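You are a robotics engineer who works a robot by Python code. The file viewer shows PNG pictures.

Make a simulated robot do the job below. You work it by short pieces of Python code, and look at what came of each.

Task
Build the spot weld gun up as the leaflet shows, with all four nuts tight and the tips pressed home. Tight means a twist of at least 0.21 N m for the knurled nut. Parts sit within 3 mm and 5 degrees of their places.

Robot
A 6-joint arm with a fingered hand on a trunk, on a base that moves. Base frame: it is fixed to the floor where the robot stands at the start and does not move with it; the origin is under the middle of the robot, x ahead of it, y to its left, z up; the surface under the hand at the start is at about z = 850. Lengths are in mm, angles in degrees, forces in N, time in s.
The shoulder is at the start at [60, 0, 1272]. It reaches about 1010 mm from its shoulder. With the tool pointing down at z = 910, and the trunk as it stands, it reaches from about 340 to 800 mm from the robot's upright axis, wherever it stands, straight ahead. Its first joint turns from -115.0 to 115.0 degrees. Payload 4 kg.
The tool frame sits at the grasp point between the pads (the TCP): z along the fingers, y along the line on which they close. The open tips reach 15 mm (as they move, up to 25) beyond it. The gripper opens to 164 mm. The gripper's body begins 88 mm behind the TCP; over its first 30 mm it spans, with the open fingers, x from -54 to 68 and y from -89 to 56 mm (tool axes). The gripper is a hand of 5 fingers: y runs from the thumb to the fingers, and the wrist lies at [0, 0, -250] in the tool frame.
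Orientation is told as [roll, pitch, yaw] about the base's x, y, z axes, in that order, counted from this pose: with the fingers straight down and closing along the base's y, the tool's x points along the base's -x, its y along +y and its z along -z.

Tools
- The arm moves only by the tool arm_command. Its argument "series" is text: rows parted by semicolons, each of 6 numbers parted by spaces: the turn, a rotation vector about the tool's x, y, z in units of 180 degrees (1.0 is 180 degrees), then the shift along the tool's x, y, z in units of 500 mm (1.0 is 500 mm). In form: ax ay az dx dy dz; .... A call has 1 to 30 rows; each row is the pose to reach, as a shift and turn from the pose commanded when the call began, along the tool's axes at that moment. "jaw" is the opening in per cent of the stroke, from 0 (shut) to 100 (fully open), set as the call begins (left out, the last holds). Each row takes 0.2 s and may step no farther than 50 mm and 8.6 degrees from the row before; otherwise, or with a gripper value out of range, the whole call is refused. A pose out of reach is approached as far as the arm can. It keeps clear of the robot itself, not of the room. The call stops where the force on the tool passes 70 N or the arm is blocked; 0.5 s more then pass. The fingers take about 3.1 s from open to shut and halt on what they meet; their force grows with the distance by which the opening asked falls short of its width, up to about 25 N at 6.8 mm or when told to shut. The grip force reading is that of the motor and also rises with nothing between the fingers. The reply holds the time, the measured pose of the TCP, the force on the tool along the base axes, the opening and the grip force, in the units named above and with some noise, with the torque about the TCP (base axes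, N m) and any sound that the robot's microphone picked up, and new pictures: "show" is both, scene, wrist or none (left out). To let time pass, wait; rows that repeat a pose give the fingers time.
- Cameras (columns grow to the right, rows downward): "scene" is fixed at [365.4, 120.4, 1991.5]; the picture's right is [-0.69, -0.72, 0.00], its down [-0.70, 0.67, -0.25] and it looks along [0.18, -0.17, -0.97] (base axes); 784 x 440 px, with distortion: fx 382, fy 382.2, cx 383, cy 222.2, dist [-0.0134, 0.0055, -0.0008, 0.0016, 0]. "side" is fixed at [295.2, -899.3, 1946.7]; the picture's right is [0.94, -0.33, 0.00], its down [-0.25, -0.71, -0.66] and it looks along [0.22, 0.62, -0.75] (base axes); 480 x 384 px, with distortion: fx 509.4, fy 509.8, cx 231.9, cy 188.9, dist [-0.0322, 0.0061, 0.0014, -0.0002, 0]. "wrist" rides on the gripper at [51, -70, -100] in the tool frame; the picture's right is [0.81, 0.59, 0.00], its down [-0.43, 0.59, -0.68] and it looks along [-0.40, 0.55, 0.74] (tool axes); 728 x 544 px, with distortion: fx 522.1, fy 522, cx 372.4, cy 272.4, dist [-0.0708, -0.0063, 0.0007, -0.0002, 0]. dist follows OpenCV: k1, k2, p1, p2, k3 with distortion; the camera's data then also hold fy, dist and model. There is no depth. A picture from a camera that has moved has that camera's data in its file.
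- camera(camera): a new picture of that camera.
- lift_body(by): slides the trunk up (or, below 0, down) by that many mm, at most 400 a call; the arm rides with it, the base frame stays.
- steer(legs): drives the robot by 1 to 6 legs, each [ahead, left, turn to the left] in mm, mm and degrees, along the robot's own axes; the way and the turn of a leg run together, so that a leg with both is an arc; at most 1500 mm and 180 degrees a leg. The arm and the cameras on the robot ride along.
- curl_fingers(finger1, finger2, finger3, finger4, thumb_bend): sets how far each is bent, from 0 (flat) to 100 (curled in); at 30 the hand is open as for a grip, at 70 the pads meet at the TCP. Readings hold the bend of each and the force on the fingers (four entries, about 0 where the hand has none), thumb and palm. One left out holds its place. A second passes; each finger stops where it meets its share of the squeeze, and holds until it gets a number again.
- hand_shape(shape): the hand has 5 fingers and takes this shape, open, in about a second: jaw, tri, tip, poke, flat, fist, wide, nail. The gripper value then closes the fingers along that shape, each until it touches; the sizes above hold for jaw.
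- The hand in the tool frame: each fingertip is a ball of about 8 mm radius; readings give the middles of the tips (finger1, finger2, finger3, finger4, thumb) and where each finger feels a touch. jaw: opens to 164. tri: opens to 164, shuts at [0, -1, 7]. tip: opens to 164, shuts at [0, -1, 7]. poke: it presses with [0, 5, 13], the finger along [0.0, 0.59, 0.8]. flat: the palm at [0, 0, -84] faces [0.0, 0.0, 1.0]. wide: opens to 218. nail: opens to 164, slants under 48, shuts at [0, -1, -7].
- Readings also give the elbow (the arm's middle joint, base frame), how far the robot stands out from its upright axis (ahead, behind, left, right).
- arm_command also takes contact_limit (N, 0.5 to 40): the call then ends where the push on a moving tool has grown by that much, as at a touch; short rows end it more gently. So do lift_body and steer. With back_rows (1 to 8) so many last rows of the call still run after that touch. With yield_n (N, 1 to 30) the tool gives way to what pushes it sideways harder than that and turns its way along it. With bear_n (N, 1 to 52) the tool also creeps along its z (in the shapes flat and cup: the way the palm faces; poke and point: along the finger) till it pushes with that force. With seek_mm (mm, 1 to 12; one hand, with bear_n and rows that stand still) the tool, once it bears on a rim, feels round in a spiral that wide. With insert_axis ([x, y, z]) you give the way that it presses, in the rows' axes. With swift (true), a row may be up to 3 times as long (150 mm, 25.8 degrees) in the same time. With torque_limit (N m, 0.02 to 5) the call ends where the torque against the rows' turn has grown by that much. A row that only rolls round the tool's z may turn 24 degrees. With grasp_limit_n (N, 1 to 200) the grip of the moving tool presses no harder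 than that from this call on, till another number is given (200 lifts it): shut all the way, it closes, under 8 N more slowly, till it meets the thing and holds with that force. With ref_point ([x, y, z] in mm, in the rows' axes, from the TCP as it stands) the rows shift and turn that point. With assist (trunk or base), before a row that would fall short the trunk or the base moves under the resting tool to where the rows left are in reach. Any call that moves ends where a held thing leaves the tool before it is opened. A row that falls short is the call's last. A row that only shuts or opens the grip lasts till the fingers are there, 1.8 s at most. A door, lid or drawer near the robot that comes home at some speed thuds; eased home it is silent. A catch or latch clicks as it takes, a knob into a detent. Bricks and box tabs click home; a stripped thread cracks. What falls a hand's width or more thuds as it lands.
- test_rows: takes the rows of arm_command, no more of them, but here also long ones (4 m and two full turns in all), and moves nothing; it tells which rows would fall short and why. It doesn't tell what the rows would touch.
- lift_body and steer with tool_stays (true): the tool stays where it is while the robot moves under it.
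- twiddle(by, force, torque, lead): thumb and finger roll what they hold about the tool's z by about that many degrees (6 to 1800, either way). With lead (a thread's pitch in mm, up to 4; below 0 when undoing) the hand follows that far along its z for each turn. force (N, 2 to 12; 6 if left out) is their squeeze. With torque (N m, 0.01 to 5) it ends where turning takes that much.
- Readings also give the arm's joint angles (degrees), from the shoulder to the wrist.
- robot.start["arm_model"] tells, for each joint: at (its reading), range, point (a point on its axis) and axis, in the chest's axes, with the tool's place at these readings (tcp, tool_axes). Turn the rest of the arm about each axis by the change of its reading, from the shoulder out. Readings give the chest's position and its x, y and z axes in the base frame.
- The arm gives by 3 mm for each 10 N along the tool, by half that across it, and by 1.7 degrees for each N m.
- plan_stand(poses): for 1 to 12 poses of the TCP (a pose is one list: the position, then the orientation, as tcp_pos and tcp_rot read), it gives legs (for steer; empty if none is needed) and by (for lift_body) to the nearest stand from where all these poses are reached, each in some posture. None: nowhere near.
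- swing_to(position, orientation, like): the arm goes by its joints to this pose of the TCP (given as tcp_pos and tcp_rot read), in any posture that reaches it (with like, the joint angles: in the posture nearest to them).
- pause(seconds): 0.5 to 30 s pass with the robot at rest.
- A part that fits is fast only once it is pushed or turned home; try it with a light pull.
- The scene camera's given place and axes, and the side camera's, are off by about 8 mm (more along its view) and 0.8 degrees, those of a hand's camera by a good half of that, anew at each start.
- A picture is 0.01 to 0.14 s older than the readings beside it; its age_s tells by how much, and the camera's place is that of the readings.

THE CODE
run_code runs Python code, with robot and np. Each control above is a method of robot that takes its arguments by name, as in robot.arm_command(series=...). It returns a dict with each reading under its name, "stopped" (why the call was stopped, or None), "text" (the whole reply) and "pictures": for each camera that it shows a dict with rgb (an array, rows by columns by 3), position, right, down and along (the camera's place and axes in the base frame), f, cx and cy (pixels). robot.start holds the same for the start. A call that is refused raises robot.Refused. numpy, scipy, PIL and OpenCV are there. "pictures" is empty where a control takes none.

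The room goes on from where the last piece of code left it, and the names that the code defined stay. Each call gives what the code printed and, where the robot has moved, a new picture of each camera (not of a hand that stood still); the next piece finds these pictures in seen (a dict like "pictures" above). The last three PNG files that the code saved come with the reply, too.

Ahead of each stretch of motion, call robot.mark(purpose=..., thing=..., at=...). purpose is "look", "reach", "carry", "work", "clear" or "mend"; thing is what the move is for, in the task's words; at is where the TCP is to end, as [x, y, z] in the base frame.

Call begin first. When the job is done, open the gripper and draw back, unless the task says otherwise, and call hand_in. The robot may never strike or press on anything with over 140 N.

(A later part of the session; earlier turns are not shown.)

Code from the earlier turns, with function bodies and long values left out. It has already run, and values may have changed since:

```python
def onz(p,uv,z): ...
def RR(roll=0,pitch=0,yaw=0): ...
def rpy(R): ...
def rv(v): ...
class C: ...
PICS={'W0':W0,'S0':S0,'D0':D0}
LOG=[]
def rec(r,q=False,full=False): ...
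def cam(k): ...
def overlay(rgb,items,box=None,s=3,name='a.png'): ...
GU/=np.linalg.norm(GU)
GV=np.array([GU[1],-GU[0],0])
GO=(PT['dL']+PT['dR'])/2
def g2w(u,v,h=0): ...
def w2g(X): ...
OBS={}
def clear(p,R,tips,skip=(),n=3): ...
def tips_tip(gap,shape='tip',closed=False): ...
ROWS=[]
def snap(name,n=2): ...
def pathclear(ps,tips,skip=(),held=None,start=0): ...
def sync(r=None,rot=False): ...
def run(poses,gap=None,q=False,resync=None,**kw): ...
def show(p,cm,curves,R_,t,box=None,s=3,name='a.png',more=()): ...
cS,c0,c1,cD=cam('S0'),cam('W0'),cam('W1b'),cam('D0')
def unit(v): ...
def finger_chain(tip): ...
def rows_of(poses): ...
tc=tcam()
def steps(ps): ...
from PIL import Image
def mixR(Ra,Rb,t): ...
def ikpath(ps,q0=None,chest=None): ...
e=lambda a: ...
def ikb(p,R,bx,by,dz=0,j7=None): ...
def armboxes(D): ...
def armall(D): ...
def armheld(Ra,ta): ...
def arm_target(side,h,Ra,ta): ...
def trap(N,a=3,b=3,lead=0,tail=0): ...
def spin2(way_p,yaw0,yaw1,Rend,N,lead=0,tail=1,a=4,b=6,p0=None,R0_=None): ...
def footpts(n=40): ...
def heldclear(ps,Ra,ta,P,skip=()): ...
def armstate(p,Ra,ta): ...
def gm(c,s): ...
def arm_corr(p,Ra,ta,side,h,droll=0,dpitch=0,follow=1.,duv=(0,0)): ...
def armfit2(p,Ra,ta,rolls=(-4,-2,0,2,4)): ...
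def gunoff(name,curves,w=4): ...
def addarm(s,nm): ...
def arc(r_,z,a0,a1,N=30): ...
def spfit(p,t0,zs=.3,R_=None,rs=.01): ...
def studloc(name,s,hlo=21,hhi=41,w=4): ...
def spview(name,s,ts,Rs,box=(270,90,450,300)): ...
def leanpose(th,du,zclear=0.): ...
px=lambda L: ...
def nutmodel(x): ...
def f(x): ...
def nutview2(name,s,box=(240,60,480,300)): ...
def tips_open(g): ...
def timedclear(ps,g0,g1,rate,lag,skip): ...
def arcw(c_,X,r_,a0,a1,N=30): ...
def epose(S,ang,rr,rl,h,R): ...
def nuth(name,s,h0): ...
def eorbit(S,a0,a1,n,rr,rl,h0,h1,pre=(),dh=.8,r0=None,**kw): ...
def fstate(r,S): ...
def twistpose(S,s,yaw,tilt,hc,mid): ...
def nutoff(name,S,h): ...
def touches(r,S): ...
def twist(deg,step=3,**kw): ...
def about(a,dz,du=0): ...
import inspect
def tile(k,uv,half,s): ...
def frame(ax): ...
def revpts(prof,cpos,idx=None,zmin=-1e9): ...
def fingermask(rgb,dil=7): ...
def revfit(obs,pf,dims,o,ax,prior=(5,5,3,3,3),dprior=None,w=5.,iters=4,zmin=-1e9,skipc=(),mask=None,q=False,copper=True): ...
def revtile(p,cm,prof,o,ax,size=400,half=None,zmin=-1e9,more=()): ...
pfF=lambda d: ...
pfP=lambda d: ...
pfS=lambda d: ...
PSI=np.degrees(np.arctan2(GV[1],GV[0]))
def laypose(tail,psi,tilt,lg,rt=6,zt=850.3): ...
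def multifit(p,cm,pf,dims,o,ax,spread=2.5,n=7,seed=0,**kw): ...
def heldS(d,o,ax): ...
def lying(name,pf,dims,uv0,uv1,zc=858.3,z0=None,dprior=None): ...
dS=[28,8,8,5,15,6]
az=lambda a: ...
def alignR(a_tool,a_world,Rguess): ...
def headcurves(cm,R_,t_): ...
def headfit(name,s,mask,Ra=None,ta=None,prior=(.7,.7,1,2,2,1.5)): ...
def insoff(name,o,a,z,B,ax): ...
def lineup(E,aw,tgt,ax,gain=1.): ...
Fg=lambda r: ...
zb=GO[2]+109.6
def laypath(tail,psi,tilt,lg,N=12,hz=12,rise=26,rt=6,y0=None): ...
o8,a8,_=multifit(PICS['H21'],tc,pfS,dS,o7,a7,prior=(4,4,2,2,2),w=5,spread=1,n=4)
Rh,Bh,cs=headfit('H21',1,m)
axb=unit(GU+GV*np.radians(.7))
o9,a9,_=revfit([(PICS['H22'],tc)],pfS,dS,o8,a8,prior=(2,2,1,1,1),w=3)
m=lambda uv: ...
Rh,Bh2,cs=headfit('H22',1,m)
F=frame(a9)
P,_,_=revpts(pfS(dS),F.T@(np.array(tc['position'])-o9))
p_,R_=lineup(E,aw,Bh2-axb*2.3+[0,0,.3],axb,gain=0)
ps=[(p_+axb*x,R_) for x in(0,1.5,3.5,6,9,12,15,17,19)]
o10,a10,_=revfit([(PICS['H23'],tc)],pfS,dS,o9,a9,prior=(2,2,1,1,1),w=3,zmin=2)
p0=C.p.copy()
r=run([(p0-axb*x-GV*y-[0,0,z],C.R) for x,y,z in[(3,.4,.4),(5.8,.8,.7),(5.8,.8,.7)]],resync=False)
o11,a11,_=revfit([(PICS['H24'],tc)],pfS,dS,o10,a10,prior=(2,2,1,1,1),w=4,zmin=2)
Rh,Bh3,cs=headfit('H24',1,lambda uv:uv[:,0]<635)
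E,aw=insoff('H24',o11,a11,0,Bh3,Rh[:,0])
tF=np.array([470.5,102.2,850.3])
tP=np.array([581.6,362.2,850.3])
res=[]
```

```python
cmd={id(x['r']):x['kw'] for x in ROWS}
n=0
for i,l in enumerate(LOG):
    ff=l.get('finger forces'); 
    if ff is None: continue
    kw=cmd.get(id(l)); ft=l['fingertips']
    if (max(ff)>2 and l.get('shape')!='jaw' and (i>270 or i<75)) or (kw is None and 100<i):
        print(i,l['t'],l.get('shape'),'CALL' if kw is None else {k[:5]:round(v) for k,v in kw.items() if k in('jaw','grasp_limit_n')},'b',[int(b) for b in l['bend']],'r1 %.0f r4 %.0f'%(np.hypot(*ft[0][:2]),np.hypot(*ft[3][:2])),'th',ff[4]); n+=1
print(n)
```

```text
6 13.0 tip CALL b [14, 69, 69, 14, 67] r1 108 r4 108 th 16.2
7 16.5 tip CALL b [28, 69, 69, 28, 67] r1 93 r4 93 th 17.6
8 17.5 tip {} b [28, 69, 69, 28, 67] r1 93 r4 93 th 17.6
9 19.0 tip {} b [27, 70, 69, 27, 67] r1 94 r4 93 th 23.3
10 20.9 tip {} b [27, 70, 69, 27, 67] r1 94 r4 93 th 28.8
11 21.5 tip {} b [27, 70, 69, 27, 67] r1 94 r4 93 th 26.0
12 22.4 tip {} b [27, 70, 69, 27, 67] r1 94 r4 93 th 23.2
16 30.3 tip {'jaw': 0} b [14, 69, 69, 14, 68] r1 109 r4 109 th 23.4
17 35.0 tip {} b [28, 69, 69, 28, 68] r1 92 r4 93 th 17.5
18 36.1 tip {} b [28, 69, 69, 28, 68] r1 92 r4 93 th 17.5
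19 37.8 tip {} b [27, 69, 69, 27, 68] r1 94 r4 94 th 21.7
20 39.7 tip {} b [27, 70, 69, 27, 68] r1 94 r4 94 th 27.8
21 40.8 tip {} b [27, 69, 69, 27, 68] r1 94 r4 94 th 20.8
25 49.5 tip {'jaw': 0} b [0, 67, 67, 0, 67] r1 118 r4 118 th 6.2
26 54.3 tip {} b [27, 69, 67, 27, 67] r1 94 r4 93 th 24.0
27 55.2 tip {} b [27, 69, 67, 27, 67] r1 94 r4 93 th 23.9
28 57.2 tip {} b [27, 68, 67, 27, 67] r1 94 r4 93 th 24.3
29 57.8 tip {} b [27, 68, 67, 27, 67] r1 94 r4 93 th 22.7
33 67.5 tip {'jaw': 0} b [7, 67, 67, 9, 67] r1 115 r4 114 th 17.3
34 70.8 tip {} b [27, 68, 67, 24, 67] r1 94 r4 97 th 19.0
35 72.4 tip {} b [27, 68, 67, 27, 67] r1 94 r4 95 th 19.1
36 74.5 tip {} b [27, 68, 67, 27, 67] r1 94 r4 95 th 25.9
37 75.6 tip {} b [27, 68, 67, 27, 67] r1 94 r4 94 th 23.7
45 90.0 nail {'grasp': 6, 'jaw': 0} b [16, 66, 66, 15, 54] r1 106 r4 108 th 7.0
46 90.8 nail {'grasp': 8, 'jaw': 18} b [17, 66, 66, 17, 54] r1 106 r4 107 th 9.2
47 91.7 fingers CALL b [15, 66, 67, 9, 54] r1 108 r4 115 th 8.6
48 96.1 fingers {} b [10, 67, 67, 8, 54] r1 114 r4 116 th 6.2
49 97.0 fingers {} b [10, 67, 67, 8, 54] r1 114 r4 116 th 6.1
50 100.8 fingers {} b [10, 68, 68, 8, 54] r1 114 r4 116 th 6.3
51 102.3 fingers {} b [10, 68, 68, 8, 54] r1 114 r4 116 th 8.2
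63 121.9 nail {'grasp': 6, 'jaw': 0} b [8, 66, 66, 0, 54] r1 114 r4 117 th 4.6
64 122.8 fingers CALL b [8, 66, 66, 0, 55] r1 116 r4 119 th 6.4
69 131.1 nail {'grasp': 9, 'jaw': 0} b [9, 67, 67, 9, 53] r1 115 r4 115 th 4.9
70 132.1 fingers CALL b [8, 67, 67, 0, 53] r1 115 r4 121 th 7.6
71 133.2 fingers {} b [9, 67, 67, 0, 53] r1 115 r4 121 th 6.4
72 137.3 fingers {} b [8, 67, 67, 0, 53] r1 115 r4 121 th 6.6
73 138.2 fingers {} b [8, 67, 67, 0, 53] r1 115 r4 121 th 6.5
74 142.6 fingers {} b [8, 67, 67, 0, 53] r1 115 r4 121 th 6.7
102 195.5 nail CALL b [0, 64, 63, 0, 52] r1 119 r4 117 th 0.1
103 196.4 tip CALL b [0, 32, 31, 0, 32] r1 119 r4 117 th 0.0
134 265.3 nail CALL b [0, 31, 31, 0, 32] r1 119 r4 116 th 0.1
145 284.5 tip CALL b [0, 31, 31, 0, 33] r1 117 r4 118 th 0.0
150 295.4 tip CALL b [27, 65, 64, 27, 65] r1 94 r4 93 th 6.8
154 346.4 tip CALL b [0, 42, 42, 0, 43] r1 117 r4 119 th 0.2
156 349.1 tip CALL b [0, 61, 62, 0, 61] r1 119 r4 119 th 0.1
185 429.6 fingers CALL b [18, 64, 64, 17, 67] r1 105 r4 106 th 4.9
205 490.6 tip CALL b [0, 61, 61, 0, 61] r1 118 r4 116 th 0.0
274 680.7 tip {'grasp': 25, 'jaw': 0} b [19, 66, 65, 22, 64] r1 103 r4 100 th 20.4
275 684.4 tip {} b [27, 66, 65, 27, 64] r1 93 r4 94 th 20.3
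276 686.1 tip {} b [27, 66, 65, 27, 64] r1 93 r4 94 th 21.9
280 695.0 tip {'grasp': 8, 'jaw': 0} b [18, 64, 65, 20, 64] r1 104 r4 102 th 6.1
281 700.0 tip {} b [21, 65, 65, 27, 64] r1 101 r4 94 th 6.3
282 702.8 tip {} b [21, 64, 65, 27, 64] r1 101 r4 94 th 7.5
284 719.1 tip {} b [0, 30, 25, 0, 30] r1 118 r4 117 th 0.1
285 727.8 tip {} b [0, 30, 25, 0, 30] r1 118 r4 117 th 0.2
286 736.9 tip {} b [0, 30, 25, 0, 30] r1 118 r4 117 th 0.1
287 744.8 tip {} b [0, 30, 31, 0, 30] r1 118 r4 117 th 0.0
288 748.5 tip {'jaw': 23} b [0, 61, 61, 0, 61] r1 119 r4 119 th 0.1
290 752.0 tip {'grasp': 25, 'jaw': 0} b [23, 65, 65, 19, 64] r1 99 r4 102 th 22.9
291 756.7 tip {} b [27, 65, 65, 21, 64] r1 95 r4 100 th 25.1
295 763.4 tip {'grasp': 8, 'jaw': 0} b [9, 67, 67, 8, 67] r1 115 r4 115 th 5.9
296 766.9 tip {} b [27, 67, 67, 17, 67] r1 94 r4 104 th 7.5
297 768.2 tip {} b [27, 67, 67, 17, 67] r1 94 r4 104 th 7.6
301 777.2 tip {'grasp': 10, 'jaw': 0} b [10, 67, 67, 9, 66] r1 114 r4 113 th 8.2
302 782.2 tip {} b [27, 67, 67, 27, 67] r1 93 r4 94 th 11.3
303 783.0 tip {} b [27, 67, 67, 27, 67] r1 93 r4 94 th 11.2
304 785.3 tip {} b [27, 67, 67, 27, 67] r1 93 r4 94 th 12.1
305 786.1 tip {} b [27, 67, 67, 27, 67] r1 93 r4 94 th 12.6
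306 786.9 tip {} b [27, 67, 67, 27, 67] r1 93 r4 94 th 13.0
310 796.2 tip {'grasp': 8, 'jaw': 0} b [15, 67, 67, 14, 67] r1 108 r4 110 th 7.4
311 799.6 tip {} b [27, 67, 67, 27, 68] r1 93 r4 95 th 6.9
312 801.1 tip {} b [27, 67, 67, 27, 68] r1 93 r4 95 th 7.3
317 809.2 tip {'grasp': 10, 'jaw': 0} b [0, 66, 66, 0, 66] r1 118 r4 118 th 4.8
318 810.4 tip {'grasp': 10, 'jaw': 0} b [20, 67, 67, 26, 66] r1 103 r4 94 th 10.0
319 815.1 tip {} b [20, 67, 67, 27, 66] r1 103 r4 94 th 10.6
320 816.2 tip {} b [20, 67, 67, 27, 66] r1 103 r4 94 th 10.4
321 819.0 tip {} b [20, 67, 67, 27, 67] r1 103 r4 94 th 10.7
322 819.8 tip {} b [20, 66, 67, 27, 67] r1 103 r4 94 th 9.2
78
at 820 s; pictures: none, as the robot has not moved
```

```python
RF=rv(np.cross([0,0,1.],-GV)*9)@RR(0,0,PSI-90); pF=tF+[0,0,16.3]-RF@np.array([0,-.3,6.3])
def poses_for(spotF):
    P={'pickF':(pF,RF)}
    for ps1 in(-163,-135): P['layF%d'%ps1]=laypose(spotF,ps1,45,17,8)
    P['gripF']=(np.r_[spotF[:2],867],RR(0,0,-73)); P['insL']=(g2w(25,0,118),RR(0,0,-73)); P['pickP']=(tP+[0,0,25],RR(0,0,20)); P['layP']=laypose(tP+e(110)*8,20,50,18.4,8); P['insR']=(g2w(-15,0,118),RR(0,0,-55)); return P
for bx,by,dz in[(182.7,-29.2,0),(182.7,-29.2,100),(110,-29,0),(90,-29,0),(90,20,0)]:
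    print(bx,by,dz)
    for k,(p,R) in poses_for(g2w(310,120,0)).items():
        try:
            o=ikb(p,R,bx,by,dz,-90-rpy(R)[2]+30 if abs(rpy(R)[2])<170 else 100); print('   ',k,np.round(o[0]) if isinstance(o,tuple) else np.round(o), np.round(o[1],1) if isinstance(o,tuple) else '')
        except Exception as ex: print('   ',k,ex)
```

```text
182.7 -29.2 0
    pickF [-32  38 151   7 -18   7] 0.0
    layF-163 [-22  59 102  77  46  26] 0.0
    layF-135 [-24  67  82  48  62  33] 0.0
    gripF [-42  54  97   0  30  25] 0.0
    insL [ -9  13 133   0  34  -8] 0.0
    pickP [-49  51 102   0  27 -61] 0.0
    layP [-66  77  61 -33  83 -28] 0.0
    insR [ -3  14 132   0  34 -32] 0.0
182.7 -29.2 100
    pickF [-32  60 140   5 -29  10] 0.0
    layF-163 [-22  74  91  81  46  21] 0.0
    layF-135 [-24  81  70  50  60  31] 0.0
    gripF [-42  68  88   0  24  25] 0.0
    insL [ -9  29 132   0  19  -8] 0.0
    pickP [-49  65  94   0  21 -61] 0.0
    layP [-66  94  44 -32  84 -28] 0.0
    insR [ -3  30 131   0  20 -32] 0.0
110 -29 0
    pickF [-24  38 142   7  -9   0] 0.0
    layF-163 [-19  65  88  67  50  37] 0.0
    layF-135 [-21  75  64  43  70  40] 0.0
    gripF [-38  60  84   0  37  21] 0.0
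    insL [ -7  22 121   0  38 -10] 0.0
    pickP [-43  55  91   0  33 -67] 0.0
    layP [-60  83  49 -36  86 -35] 0.0
    insR [ -2  23 119   0  39 -33] 0.0
90 -29 0
    pickF [-23  39 139   7  -7  -2] 0.0
    layF-163 [-19  66  83  64  52  40] 0.0
    layF-135 [-20  78  57  42  73  42] 0.0
    gripF [-37  61  80   0  39  20] 0.0
    insL [ -7  24 117   0  39 -10] 0.0
    pickP [-42  57  88   0  35 -68] 0.0
    layP [-59  86  44 -37  88 -37] 0.0
    insR [ -2  25 115   0  40 -33] 0.0
90 20 0
    pickF [-14  39 141  -3  -9   0] 0.0
    layF-163 [-14  65  87  62  53  37] 0.0
    layF-135 [-16  75  63  41  73  38] 0.0
    gripF [-33  58  87   0  35  16] 0.0
    insL [ -1  23 117   0  39 -16] 0.0
    pickP [-38  54  95   0  31 -72] 0.0
    layP [-56  78  61 -39  80 -33] 0.0
    insR [  4  25 115   0  40 -39] 0.0
at 820 s; pictures: none, as the robot has not moved
```

```python
robot.mark(purpose='clear',thing='short shank',at=[float(x) for x in C.p+[0,0,70]])
r=run([(C.p,C.R)],gap=24,resync=False)
print(clear(np.array(r['tcp_pos']),RR(*r['tcp_rot']),r['fingertips']))
assert max(r['finger forces'])<1
r=robot.lift_body(by=70); rec(r); sync(r)
snap('H25')
dF=[20,8]; dP=[19.4,8,12.3,3.2]
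oLm,aLm,_=multifit(PICS['H25'],cam('H25'),pfS,dS,g2w(71,0,109.6),-GU,prior=(2,2,1.5,1.5,1),w=4,spread=.7,n=4,zmin=3); print(w2g(oLm),w2g(oLm+aLm*36))
```

```text
t=822.1 pos [604.2, 51.4, 1042.4] rot [-0.1, 2.0, -75.2] F [0.0, 0.0, 0.6] T [-0.01, -0.01, -0.02] gap 23.5 gf 0.1 ff [0.0, 0.0, 0.0, 0.0, 0.1, 0.0]
    mean force : [-0.26, 0.35, -0.01]
    miss [-1.8  2.9  0.8] [-0.1  0.1  0.2]
[(-0.4, 'shLm', 'f3.2'), (1.9, 'Lhead', 'f2.2'), (14.2, 'Lcol', 'f2.2')]
t=823.6 pos [603.8, 52.2, 1111.7] rot [-0.1, 2.1, -75.1] F [0.0, -0.4, 0.9] T [-0.04, 0.0, 0.03] gap 23.5 gf 0.1 ff [0.1, 0.0, 0.0, 0.1, 0.0, 0.0]
revfit n 139 o [ 597.97   72.13 1031.42] ax [ 0.27 -0.96  0.04] dims [28.  8.  8.  5. 15.  6.] med 0.24 sd [0.67 1.84 0.88 0.31 0.26]
[ 69.74   0.58 107.94] [ 33.78  -0.4  109.26]
at 824 s; pictures: scene, wrist, side
```

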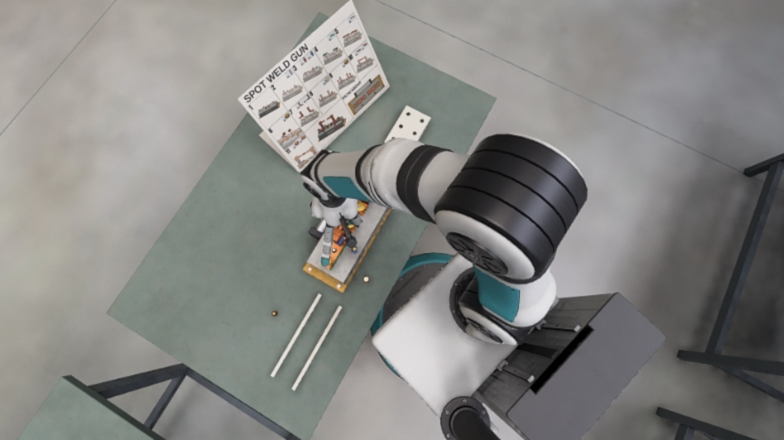

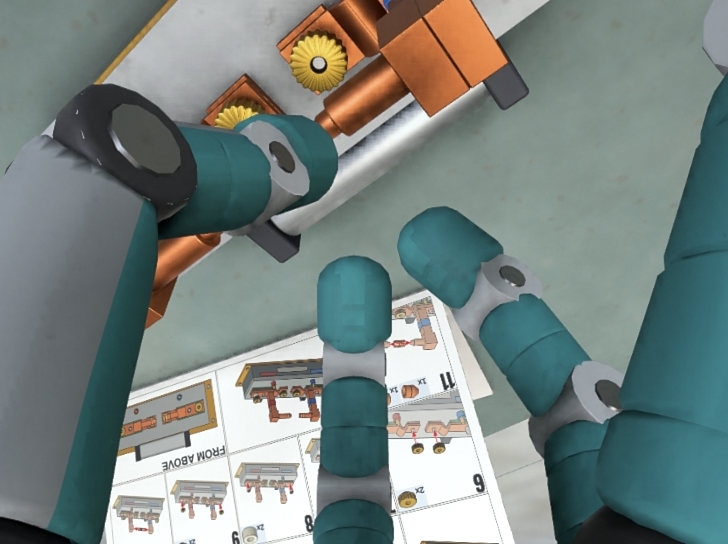

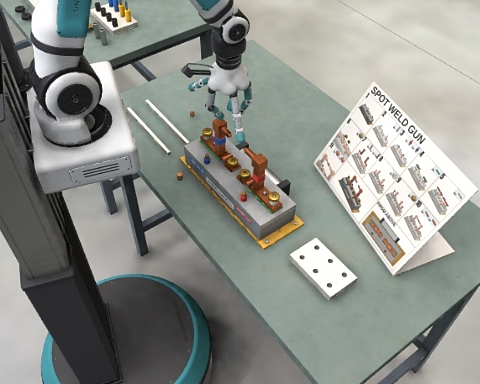

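```python
bx,by=r['robot x, y, heading'][:2]; azF=az(tF-[bx,by,0])
RF=rv(np.cross([0,0,1.],-e(azF))*9)@RR(0,0,PSI-90); pF=tF+[0,0,15.8]-RF@np.array([0,-.3,6.3]); hov=pF+[0,0,17]-GV*5
Rv=RR(0,0,PSI-90)
pts=spin2([C.p-GV*70+GU*25-[0,0,5],hov+[0,0,165]-GV*25,hov+[0,0,50]-GV*15,hov],0,0,C.R,14,a=3,b=5)
ps=[]
for i,(p,_) in enumerate(pts):
    R=mixR(C.R,Rv,min(1,(i+1)/3)); lam=9*np.clip((i-2)/8,0,1); ps.append((p,rv(np.cross([0,0,1.],-e(az(p-[bx,by,0])))*lam)@R))
print(steps(ps),pathclear(ps,tips_tip(24))); print(clear(pF,RF,tips_tip(24),skip=('tipF',)),clear(pF,RF,tips_tip(12,closed=True),skip=('tipF',)))
Q=ikpath(ps+[(pF,RF)]); print(Q[:,[0,1,3,4,5,6]].round().T)
print(robot.test_rows(series=rows_of(ps+[(pF,RF)]))['text'])
```

```text
(np.float64(31.4), np.float64(1.1)) [(8.6, 'tipF', 'f2.2', 13), (10.4, 'gun', 'f3.1', 13), (34.0, 'fitL2', 'f3.0', 10), (42.8, 'Lhead', 'f2.2', 2)]
[(3.6, 'gun', 'f3.0'), (4.1, 'table', 'f5.2'), (17.9, 'gunplate', 'f3.2')] [(1.0, 'table', 'f4.2'), (8.2, 'gun', 'f3.0'), (21.7, 'gunplate', 'f3.2')]
[[-12. -13. -16. -18. -22. -25. -28. -30. -31. -32. -32. -32. -31. -31. -31.]
 [ 12.  10.   8.   6.   6.   9.  15.  23.  31.  39.  45.  48.  50.  51.  54.]
 [135. 138. 142. 147. 152. 155. 156. 156. 155. 152. 150. 148. 147. 146. 143.]
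 [  3.   1.   0.  -0.  -0.  -1.  -6.   8.   4.   3.   3.   2.   2.   2.   2.]
 [ 33.  32.  30.  25.  20.  13.   4.  -5. -13. -19. -24. -25. -26. -26. -27.]
 [ -6.  -4.  -2.   1.   5.   9.  17.   5.  11.  12.  12.  12.  12.  12.  12.]]
would fall short: row 4, 5, 6, 7, 8, 9, 10, 11, 12, 13, 14, 15 (row 4: joint 3 at its end (1 is at the shoulder); short by 5.0 mm and 0.0 degrees; another posture of the arm reaches the last pose; with assist the robot looks for a place from which the rows are in reach)
fingertips at the last pose, as now bent (base frame): [[401.0, 198.0, 879.0], [482.0, 119.0, 869.0], [489.0, 96.0, 869.0], [468.0, -15.0, 874.0], [452.0, 97.0, 863.0]]
at 824 s; pictures: scene, wrist, side
```

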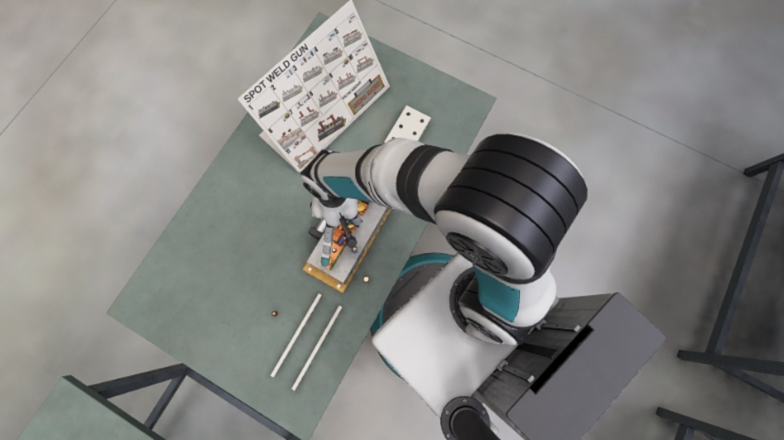

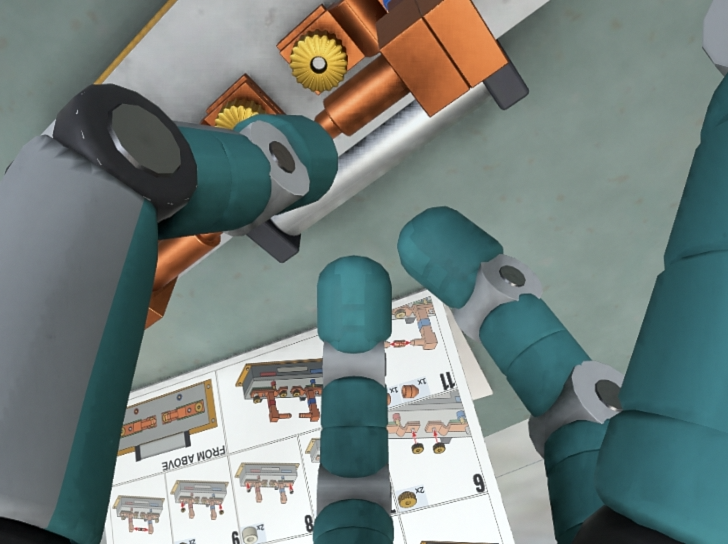

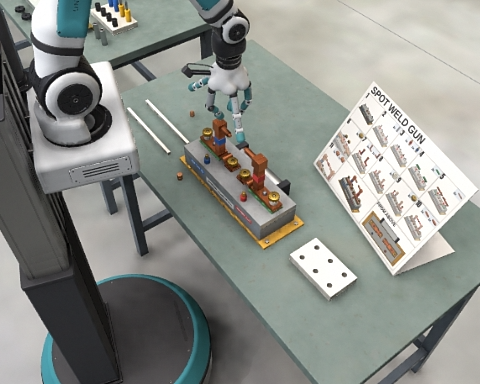

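```python
print(onz(cS,(690,355),0).round(),onz(cS,(660,412),0).round(),onz(cS,(746,172),0).round(), r['chest position'])
for bx,by in[(80,15),(60,15)]:
    print(bx,by); azF=az(tF-[bx,by,0]); RF=rv(np.cross([0,0,1.],-e(azF))*9)@RR(0,0,PSI-90)
    print('  desc',[ikb(pF+[0,0,z]-GV*10,RF,bx,by,70,0)[0][1:5] for z in(0,80,160,220)])
    spotF=g2w(310,115,0)
    for ps1 in(-180,-163,-145): print('  layF',ps1,ikb(*laypose(spotF,ps1,45,17,8),bx,by,70,40))
    for ps1 in(30,45,60): print('  layP',ps1,ikb(*laypose(tP+e(90+ps1)*8,ps1,50,18.4,8),bx,by,70,-30))
    print('  ins',ikb(g2w(25,0,118),RR(0,0,-73),bx,by,70),ikb(g2w(-15,0,118),RR(0,0,-55),bx,by,70),ikb(np.r_[spotF[:2],867],RR(0,0,-73),bx,by,70))
```

```text
[-826. -830.    0.] [-884. -512.   -0.] [ -457. -1842.     0.] [185.1, -28.4, 1342.4]
80 15
  desc [[53, 135, 1, -16], [37, 142, 3, -7], [20, 146, -4, 5], [7, 147, -1, 17]]
  layF -180 ([-15, 71, 90, 85, 43, 27], np.float64(0.0))
  layF -163 ([-14, 76, 77, 64, 52, 35], np.float64(0.0))
  layF -145 ([-15, 82, 61, 47, 65, 38], np.float64(0.0))
  layP 30 ([-58, 85, 58, -45, 72, -34], np.float64(0.0))
  layP 45 ([-60, 79, 73, -58, 61, -31], np.float64(0.0))
  layP 60 ([-60, 74, 86, -74, 53, -25], np.float64(0.0))
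  ins ([-2, 33, 115, 0, 32, -15], np.float64(0.0)) ([3, 35, 113, 0, 33, -38], np.float64(0.0)) ([-33, 68, 80, 0, 32, 16], np.float64(0.0))
60 15
  desc [[53, 132, 1, -13], [37, 139, 4, -5], [21, 143, -3, 7], [9, 144, -1, 18]]
  layF -180 ([-14, 73, 86, 82, 44, 31], np.float64(0.0))
  layF -163 ([-14, 78, 72, 61, 54, 38], np.float64(0.0))
  layF -145 ([-15, 85, 54, 46, 68, 41], np.float64(0.0))
  layP 30 ([-56, 87, 54, -46, 73, -36], np.float64(0.0))
  layP 45 ([-58, 80, 71, -58, 62, -33], np.float64(0.0))
  layP 60 ([-59, 75, 84, -75, 53, -27], np.float64(0.0))
  ins ([-2, 35, 111, 0, 33, -15], np.float64(0.0)) ([3, 37, 109, 0, 35, -38], np.float64(0.0)) ([-32, 70, 75, 0, 35, 15], np.float64(0.0))
at 824 s; pictures: none, as the robot has not moved
```

```python
robot.mark(purpose='reach',thing='flat tip',at=[float(x) for x in pF])
r=robot.steer(legs=[[-128,44,0]]); rec(r); sync(r,rot=True); print(r['stopped'],r['robot x, y, heading'])
bx,by=r['robot x, y, heading'][:2]; azF=az(tF-[bx,by,0])
RF=rv(np.cross([0,0,1.],-e(azF))*9)@RR(0,0,PSI-90); pF=tF+[0,0,15.8]-RF@np.array([0,-.3,6.3]); hov=pF+[0,0,17]-GV*4
pts=spin2([hov+[0,0,150]-GV*12,hov+[0,0,50]-GV*12,hov],0,0,C.R,9,a=2,b=4)
ps=[]
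for i,(p,_) in enumerate(pts):
    R=mixR(C.R,Rv,min(1,(i+1)/2)); lam=9*np.clip((i-1)/5,0,1); ps.append((p,rv(np.cross([0,0,1.],-e(az(p-[bx,by,0])))*lam)@R))
print(steps(ps),pathclear(ps,tips_tip(24)))
Q=ikpath(ps+[(pF,RF)]); print(Q[:,[0,1,3,4,5,6]].round().T)
print(robot.test_rows(series=rows_of(ps+[(pF,RF)]))['text'][:200])
```

```text
t=825.3 pos [475.0, 95.8, 1112.1] rot [-0.1, 1.9, -75.2] F [-0.2, 0.9, 0.0] T [-0.05, 0.0, -0.04] gap 23.5 gf 0.1 ff [0.0, 0.0, 0.0, 0.0, 0.0, 0.1]
None [58.0, 12.5, -0.2]
(np.float64(36.2), np.float64(1.8)) [(8.5, 'tipF', 'f2.2', 8), (9.5, 'gun', 'f2.1', 8), (31.0, 'fitL2', 'f3.0', 6), (61.6, 'Lhead', 'f3.0', 3)]
[[-12. -13. -13. -14. -14. -14. -14. -14. -14. -14.]
 [ 14.  18.  23.  29.  35.  41.  46.  49.  50.  53.]
 [134. 135. 137. 137. 137. 135. 134. 132. 132. 129.]
 [  2.   0.  -0.  -0.  -2.   2.   1.   1.   1.   1.]
 [ 32.  27.  19.  10.   3.  -4.  -9. -10. -10. -11.]
 [ -6.  -4.  -4.  -3.  -1.  -6.  -5.  -5.  -5.  -4.]]
every row is in reach
fingertips at the last pose, as now bent (base frame): [[403.0, 199.0, 875.0], [484.0, 119.0, 868.0], [491.0, 96.0, 869.0], [468.0, -17.0, 878.0], [453.0, 97.0, 862.0]]
at 825 s; pictures: scene, wrist, side
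```

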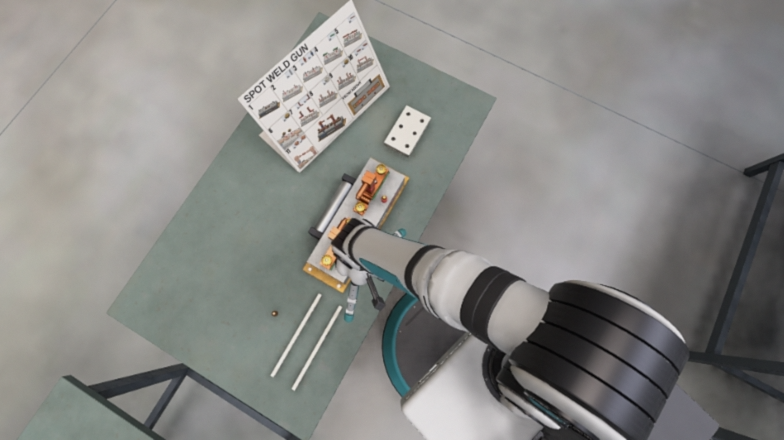

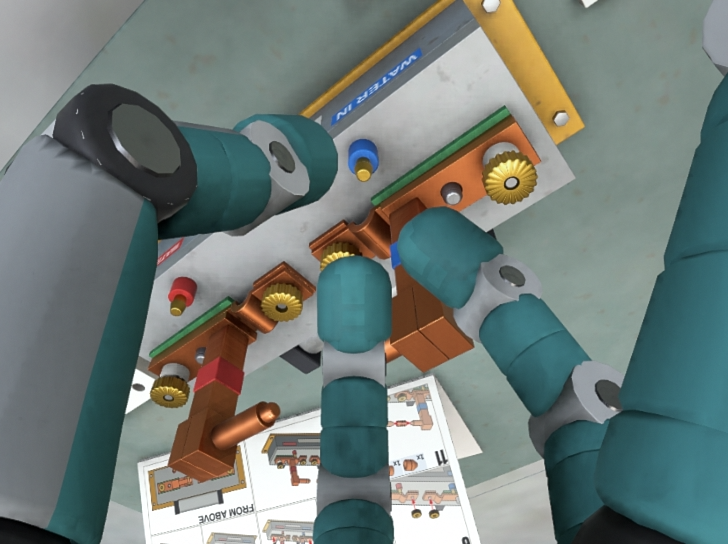

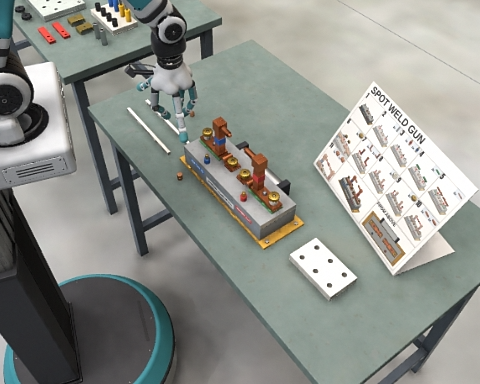

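```python
snap('H26'); cm=cam('H26')
for nm,uv,h_,g in[('nutLo',(512,183),45,(150,0)),('nutR',(282,302),24.4,(-28,0)),('nutRo',(170,396),45,(-150,0))]:
    print(nm,w2g(onz(cm,uv,GO[2]+h_)).round(1),g)
items=[(cm,[g2w(u,v,h_)],(255,0,255)) for u,v,h_ in[(150,0,45),(-150,0,45),(-28,0,24.4),(85,-47,29),(-85,-47,29),(180,55,0),(180,-65,0),(-23,0.5,109.6)]]
overlay(PICS['H26']['rgb'],items,(130,0,610,490),2.5,'a.png');
```

```text
nutLo [150.3  -0.1  45. ] (150, 0)
nutR [-24.7  -3.1  24.4] (-28, 0)
nutRo [-148.    0.   45.] (-150, 0)
at 825 s; pictures: a.png
```

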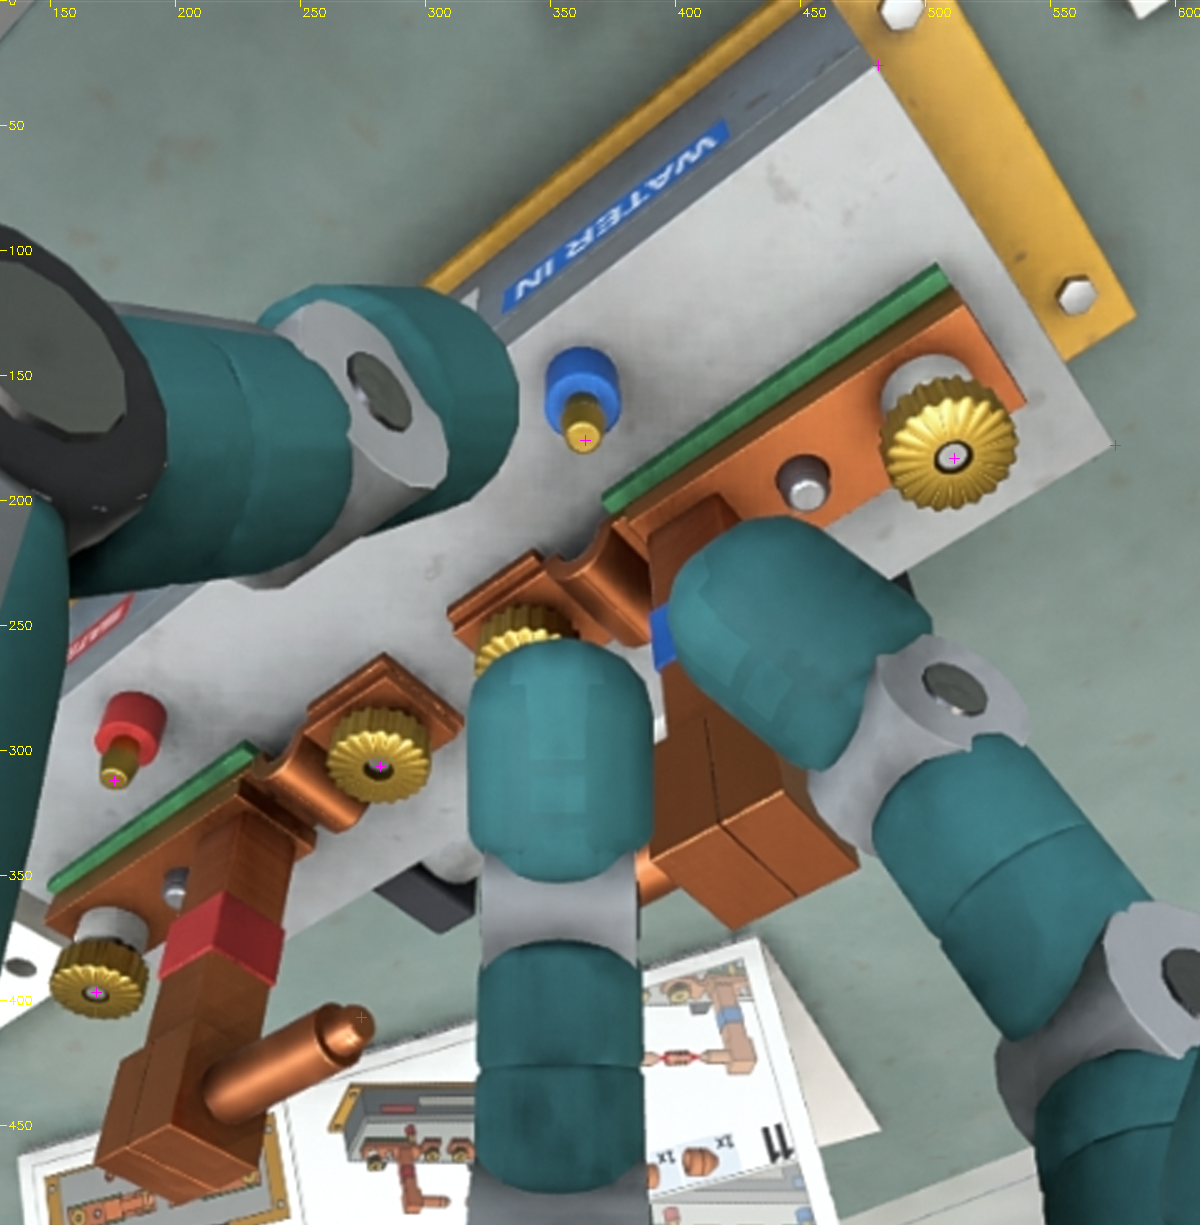

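```python
r=run(ps,resync=False)
snap('H27'); oF,aF,_=multifit(PICS['H27'],cam('H27'),pfF,dF,tF,[0,0,1],prior=(.7,.7,3,3,1.),w=7,spread=1.5,n=6)
Image.fromarray(revtile(PICS['H27'],cam('H27'),pfF(dF),oF,aF,600)).save('a.png')
Rm=RR(*r['tcp_rot']); pm=np.array(r['tcp_pos']); print(pm,hov,clear(pm,Rm,r['fingertips']))
```

```text
t=827.4 pos [466.9, 101.5, 889.6] rot [9.1, -0.7, -72.8] F [-0.4, 0.0, 0.2] T [0.02, 0.02, 0.0] gap 23.5 gf 0.0 ff [0.0, 0.0, 0.1, 0.0, 0.0, 0.1]
    miss [0.9 0.6 0.2] [ 0.1 -0.1  0.1]
revfit n 173 o [473.38 102.45 847.64] ax [ 0.02 -0.    1.  ] dims [20.  8.] med 0.33 sd [0.4  0.38 0.41 0.11 0.44]
[466.9 101.5 889.6] [466.   100.9  889.37] [(8.2, 'tipF', 'f5.2'), (9.1, 'gun', 'f3.1'), (20.3, 'table', 'f5.2')]
at 827 s; pictures: scene, wrist, side, a.png
```

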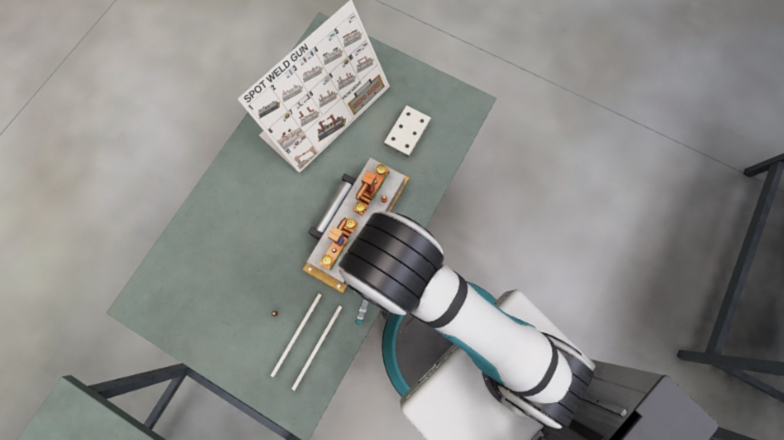

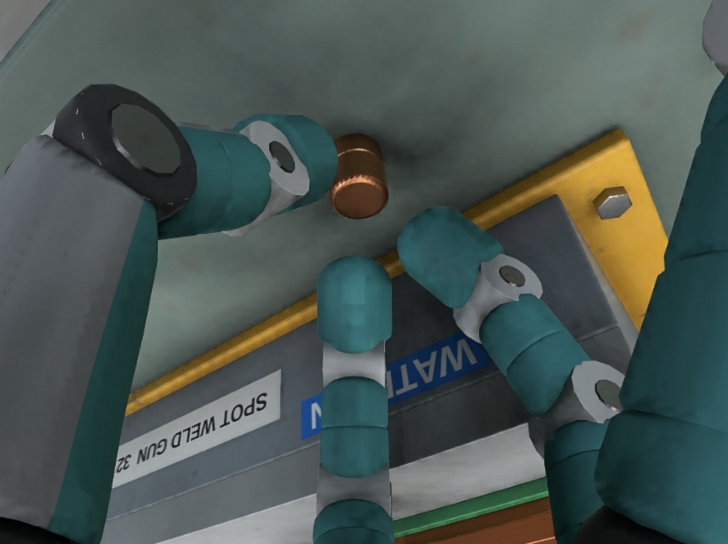

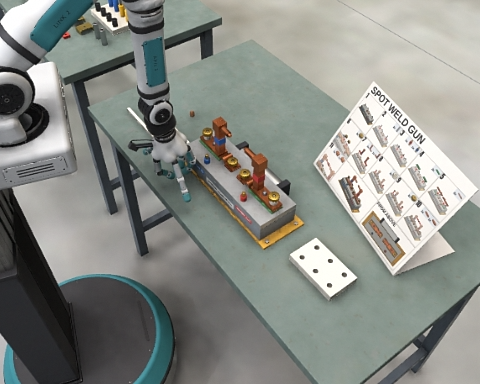

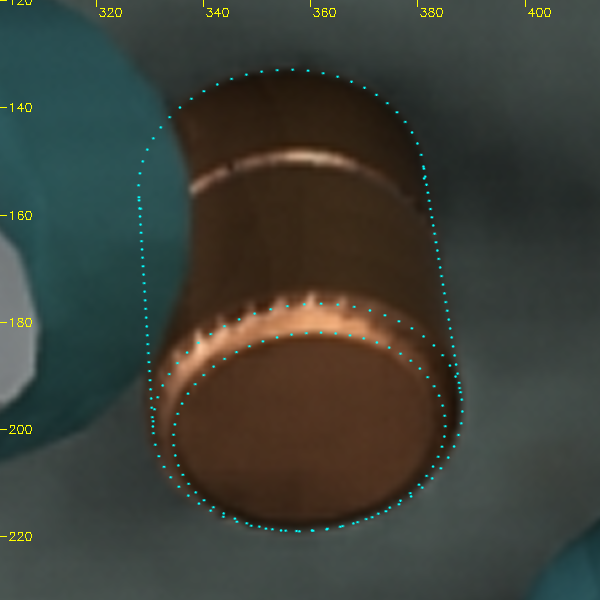

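```python
oF,aF,dd=revfit([(PICS['H27'],cam('H27'))],pfF,dF,[471.4,103.2,849.9],[0,0,1],prior=(.3,.3,3,3,.5),dprior=[1,.1],w=3)
tgt=oF+[0,0,15.6]-Rm@np.array([0,-.3,6.3]); dl=tgt-pm; print(dl,clear(tgt,Rm,r['fingertips'],skip=('tipF',)))
r=run([(C.p+dl*[a,a,b],C.R) for a,b in[(.7,.3),(1,.7),(1,.93),(1,1)]],resync=False)
snap('H28'); Rm=RR(*r['tcp_rot']); pm=np.array(r['tcp_pos'])
o_,a_,_=multifit(PICS['H28'],tc,pfF,dd,Rm.T@(oF-pm),Rm.T@[0,0,1.],prior=(.5,.5,2,2,1.5),w=6,spread=1,n=5)
print(o_+a_*15.6,pm+Rm@o_); Image.fromarray(revtile(PICS['H28'],tc,pfF(dd),o_,a_,600)).save('a.png')
```

```text
revfit n 171 o [471.72 102.73 849.84] ax [0.04 0.   1.  ] dims [19.29  7.99] med 0.41 sd [0.25 0.79 0.4  0.13 0.52 0.28 0.07]
[  4.12   1.1  -17.9 ] [(2.4, 'table', 'f5.2'), (2.8, 'gun', 'f3.0'), (16.7, 'gunplate', 'f2.2')]
t=828.7 pos [470.7, 101.0, 869.8] rot [9.1, -0.7, -72.8] F [-0.5, 0.7, 0.2] T [0.02, 0.0, 0.0] gap 23.5 gf 0.1 ff [0.0, 0.0, 0.1, 0.0, 0.0, 0.0]
    miss [ 0.6 -1.  -1.7] [ 0.1 -0.1  0.1]
revfit n 153 o [ 1.09 -2.66 20.31] ax [-0.01  0.17 -0.99] dims [19.29  7.99] med 0.27 sd [0.34 0.31 0.18 0.32 0.39]
[ 0.92 -0.06  4.93] [471.01 101.98 849.32]
at 829 s; pictures: scene, wrist, side, a.png
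```

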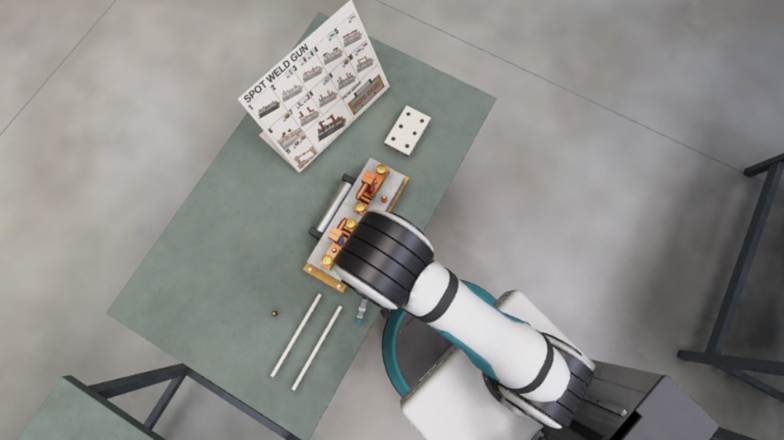

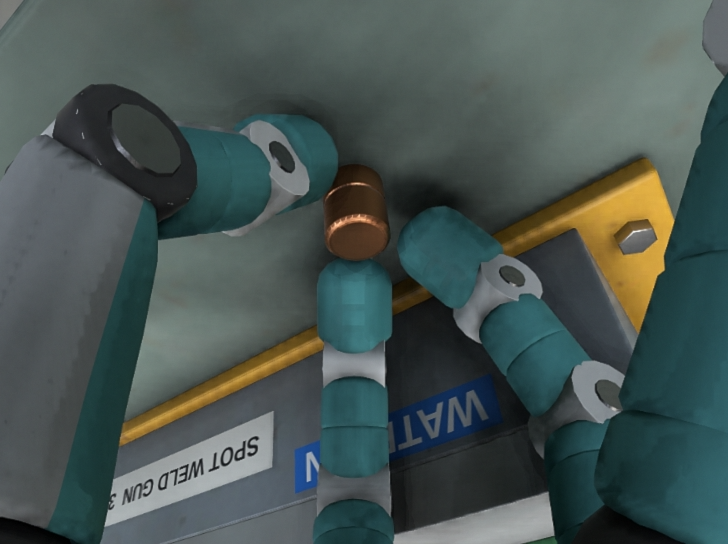

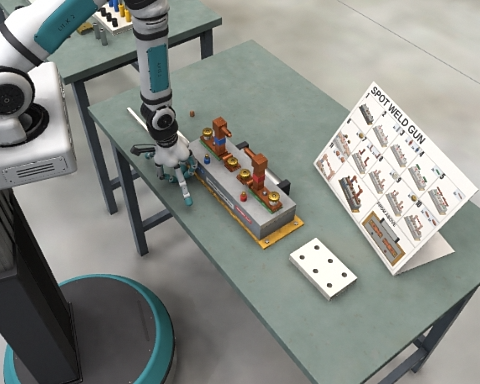

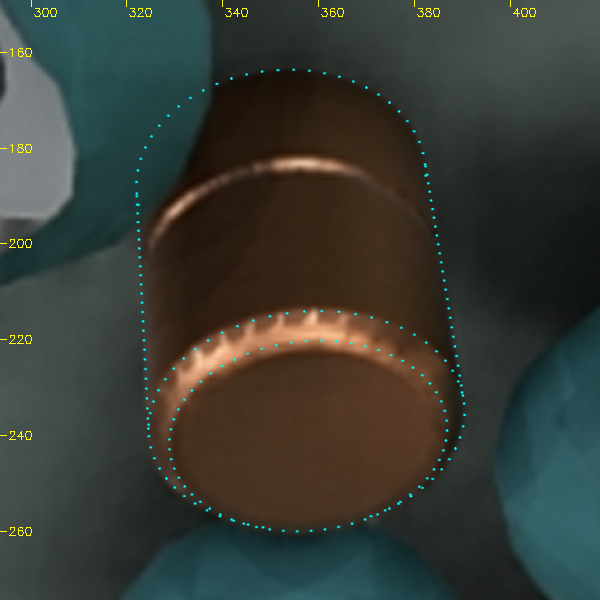

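```python
dF=[19.3,8]
r=run([(C.p+Rm@[.7,0,0]+[0,0,1.1],C.R)],resync=False)
r=run([(C.p,C.R)],gap=0,grasp_limit_n=5,resync=False); print(r['fingertips'])
snap('H29'); o2,a2,_=multifit(PICS['H29'],tc,pfF,dF,o_+[-.7,0,1.1],a_,prior=(4,4,2,2,1.),w=5,spread=.8,n=5)
print(o2+a2*15.6); Image.fromarray(revtile(PICS['H29'],tc,pfF(dF),o2,a2,600)).save('a.png')
```

```text
t=829.2 pos [470.8, 101.7, 870.4] rot [9.0, -0.6, -72.9] F [-0.6, 0.0, -0.6] T [-0.04, 0.0, 0.0] gap 23.5 gf 0.2 ff [0.1, 0.1, 0.0, 0.0, 0.0, 0.0]
    miss [ 0.9 -1.  -2.2] [ 0.2  0.  -0. ]
t=830.5 pos [470.9, 101.7, 870.4] rot [9.2, -0.6, -72.8] F [0.4, -0.3, 0.0] T [-0.02, 0.01, -0.01] gap 10.4 gf 4.7 ff [0.1, 3.5, 3.4, 0.0, 5.2, 0.1]
    mean force : [-0.03, -0.25, 0.49]
    touch : [None, [4.8, 7.4, 7.2], [-5.4, 7.1, 6.2], None, [-0.1, -7.7, 8.4]]
    miss [ 1.  -1.  -2.2] [ 0.2 -0.2  0.1]
[[104.6, -33.7, -3.8], [8.9, 12.0, 7.1], [-8.5, 11.9, 6.9], [-105.1, -33.8, -4.0], [-0.1, -13.1, 7.4]]
revfit n 85 o [ 0.43 -1.81 19.44] ax [-0.02  0.13 -0.99] dims [19.3  8. ] med 0.48 sd [0.74 0.5  0.3  0.52 0.73]
[0.15 0.28 3.98]
at 831 s; pictures: scene, wrist, side, a.png
```

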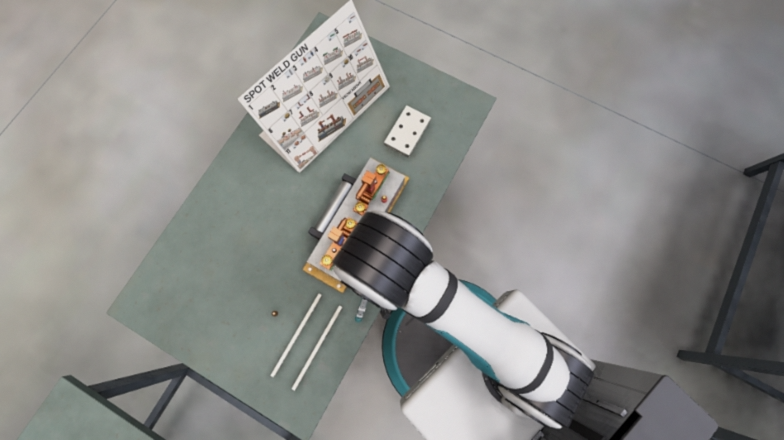

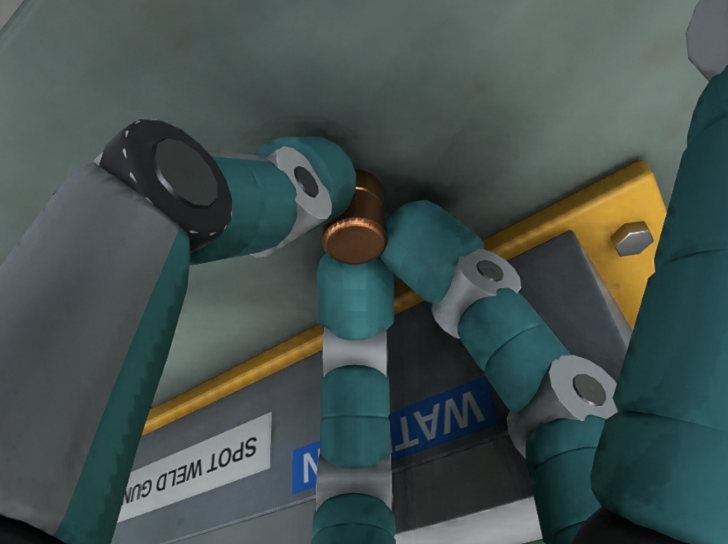

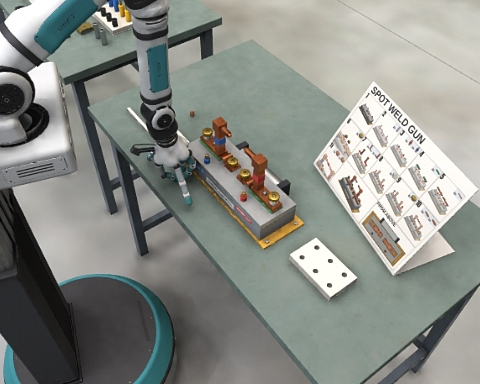

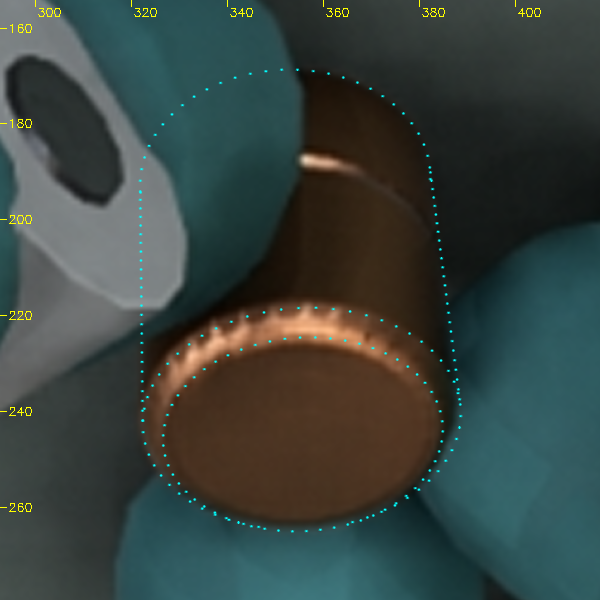

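```python
r=run([(C.p+[0,0,z],C.R) for z in(1,3.3,3.3)],gap=19,resync=False)
snap('H30'); o_,a_,_=multifit(PICS['H30'],tc,pfF,dF,o2+[0,0,3.5],a2,prior=(1,1,2,2,1.),w=5,spread=.8,n=5); print(o_+a_*16)
r=run([(C.p,C.R)],gap=0,grasp_limit_n=5,resync=False); print(r['fingertips'])
snap('H31'); o2,a2,_=multifit(PICS['H31'],tc,pfF,dF,o_,a_,prior=(4,4,2,2,1.),w=5,spread=.8,n=5)
print(o2+a2*16); Image.fromarray(revtile(PICS['H31'],tc,pfF(dF),o2,a2,600)).save('a.png')
```

```text
t=831.6 pos [470.2, 103.2, 874.3] rot [9.2, -0.6, -72.8] F [0.3, 0.4, 0.7] T [0.0, 0.02, 0.0] gap 15.6 gf 0.1 ff [0.0, 0.1, 0.0, 0.1, 0.0, 0.1]
    miss [ 0.3  0.5 -1.6] [ 0.2 -0.2  0.1]
revfit n 114 o [ 1.08 -0.87 24.74] ax [-0.02  0.17 -0.98] dims [19.3  8. ] med 0.63 sd [0.73 0.55 0.27 0.44 0.53]
[0.78 1.87 8.98]
t=832.9 pos [470.1, 103.1, 874.3] rot [9.2, -0.6, -72.8] F [-1.4, 0.4, 0.4] T [0.0, 0.01, -0.01] gap 10.6 gf 5.2 ff [0.0, 3.5, 3.1, 0.1, 5.1, 0.1]
    mean force : [-0.37, -0.18, 0.53]
    touch : [None, [5.5, 7.7, 7.2], [-4.2, 6.4, 7.2], None, [-0.1, -6.9, 7.2]]
    miss [ 0.2  0.4 -1.6] [ 0.2 -0.2  0.1]
[[105.5, -34.2, -3.7], [8.0, 11.6, 6.7], [-9.4, 11.7, 6.6], [-101.6, -33.0, -1.8], [0.5, -12.8, 6.6]]
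revfit n 71 o [-0.11 -2.28 24.45] ax [-0.01  0.16 -0.99] dims [19.3  8. ] med 0.26 sd [0.77 0.71 0.25 0.54 0.64]
[-0.35  0.32  8.67]
at 833 s; pictures: scene, wrist, side, a.png
```

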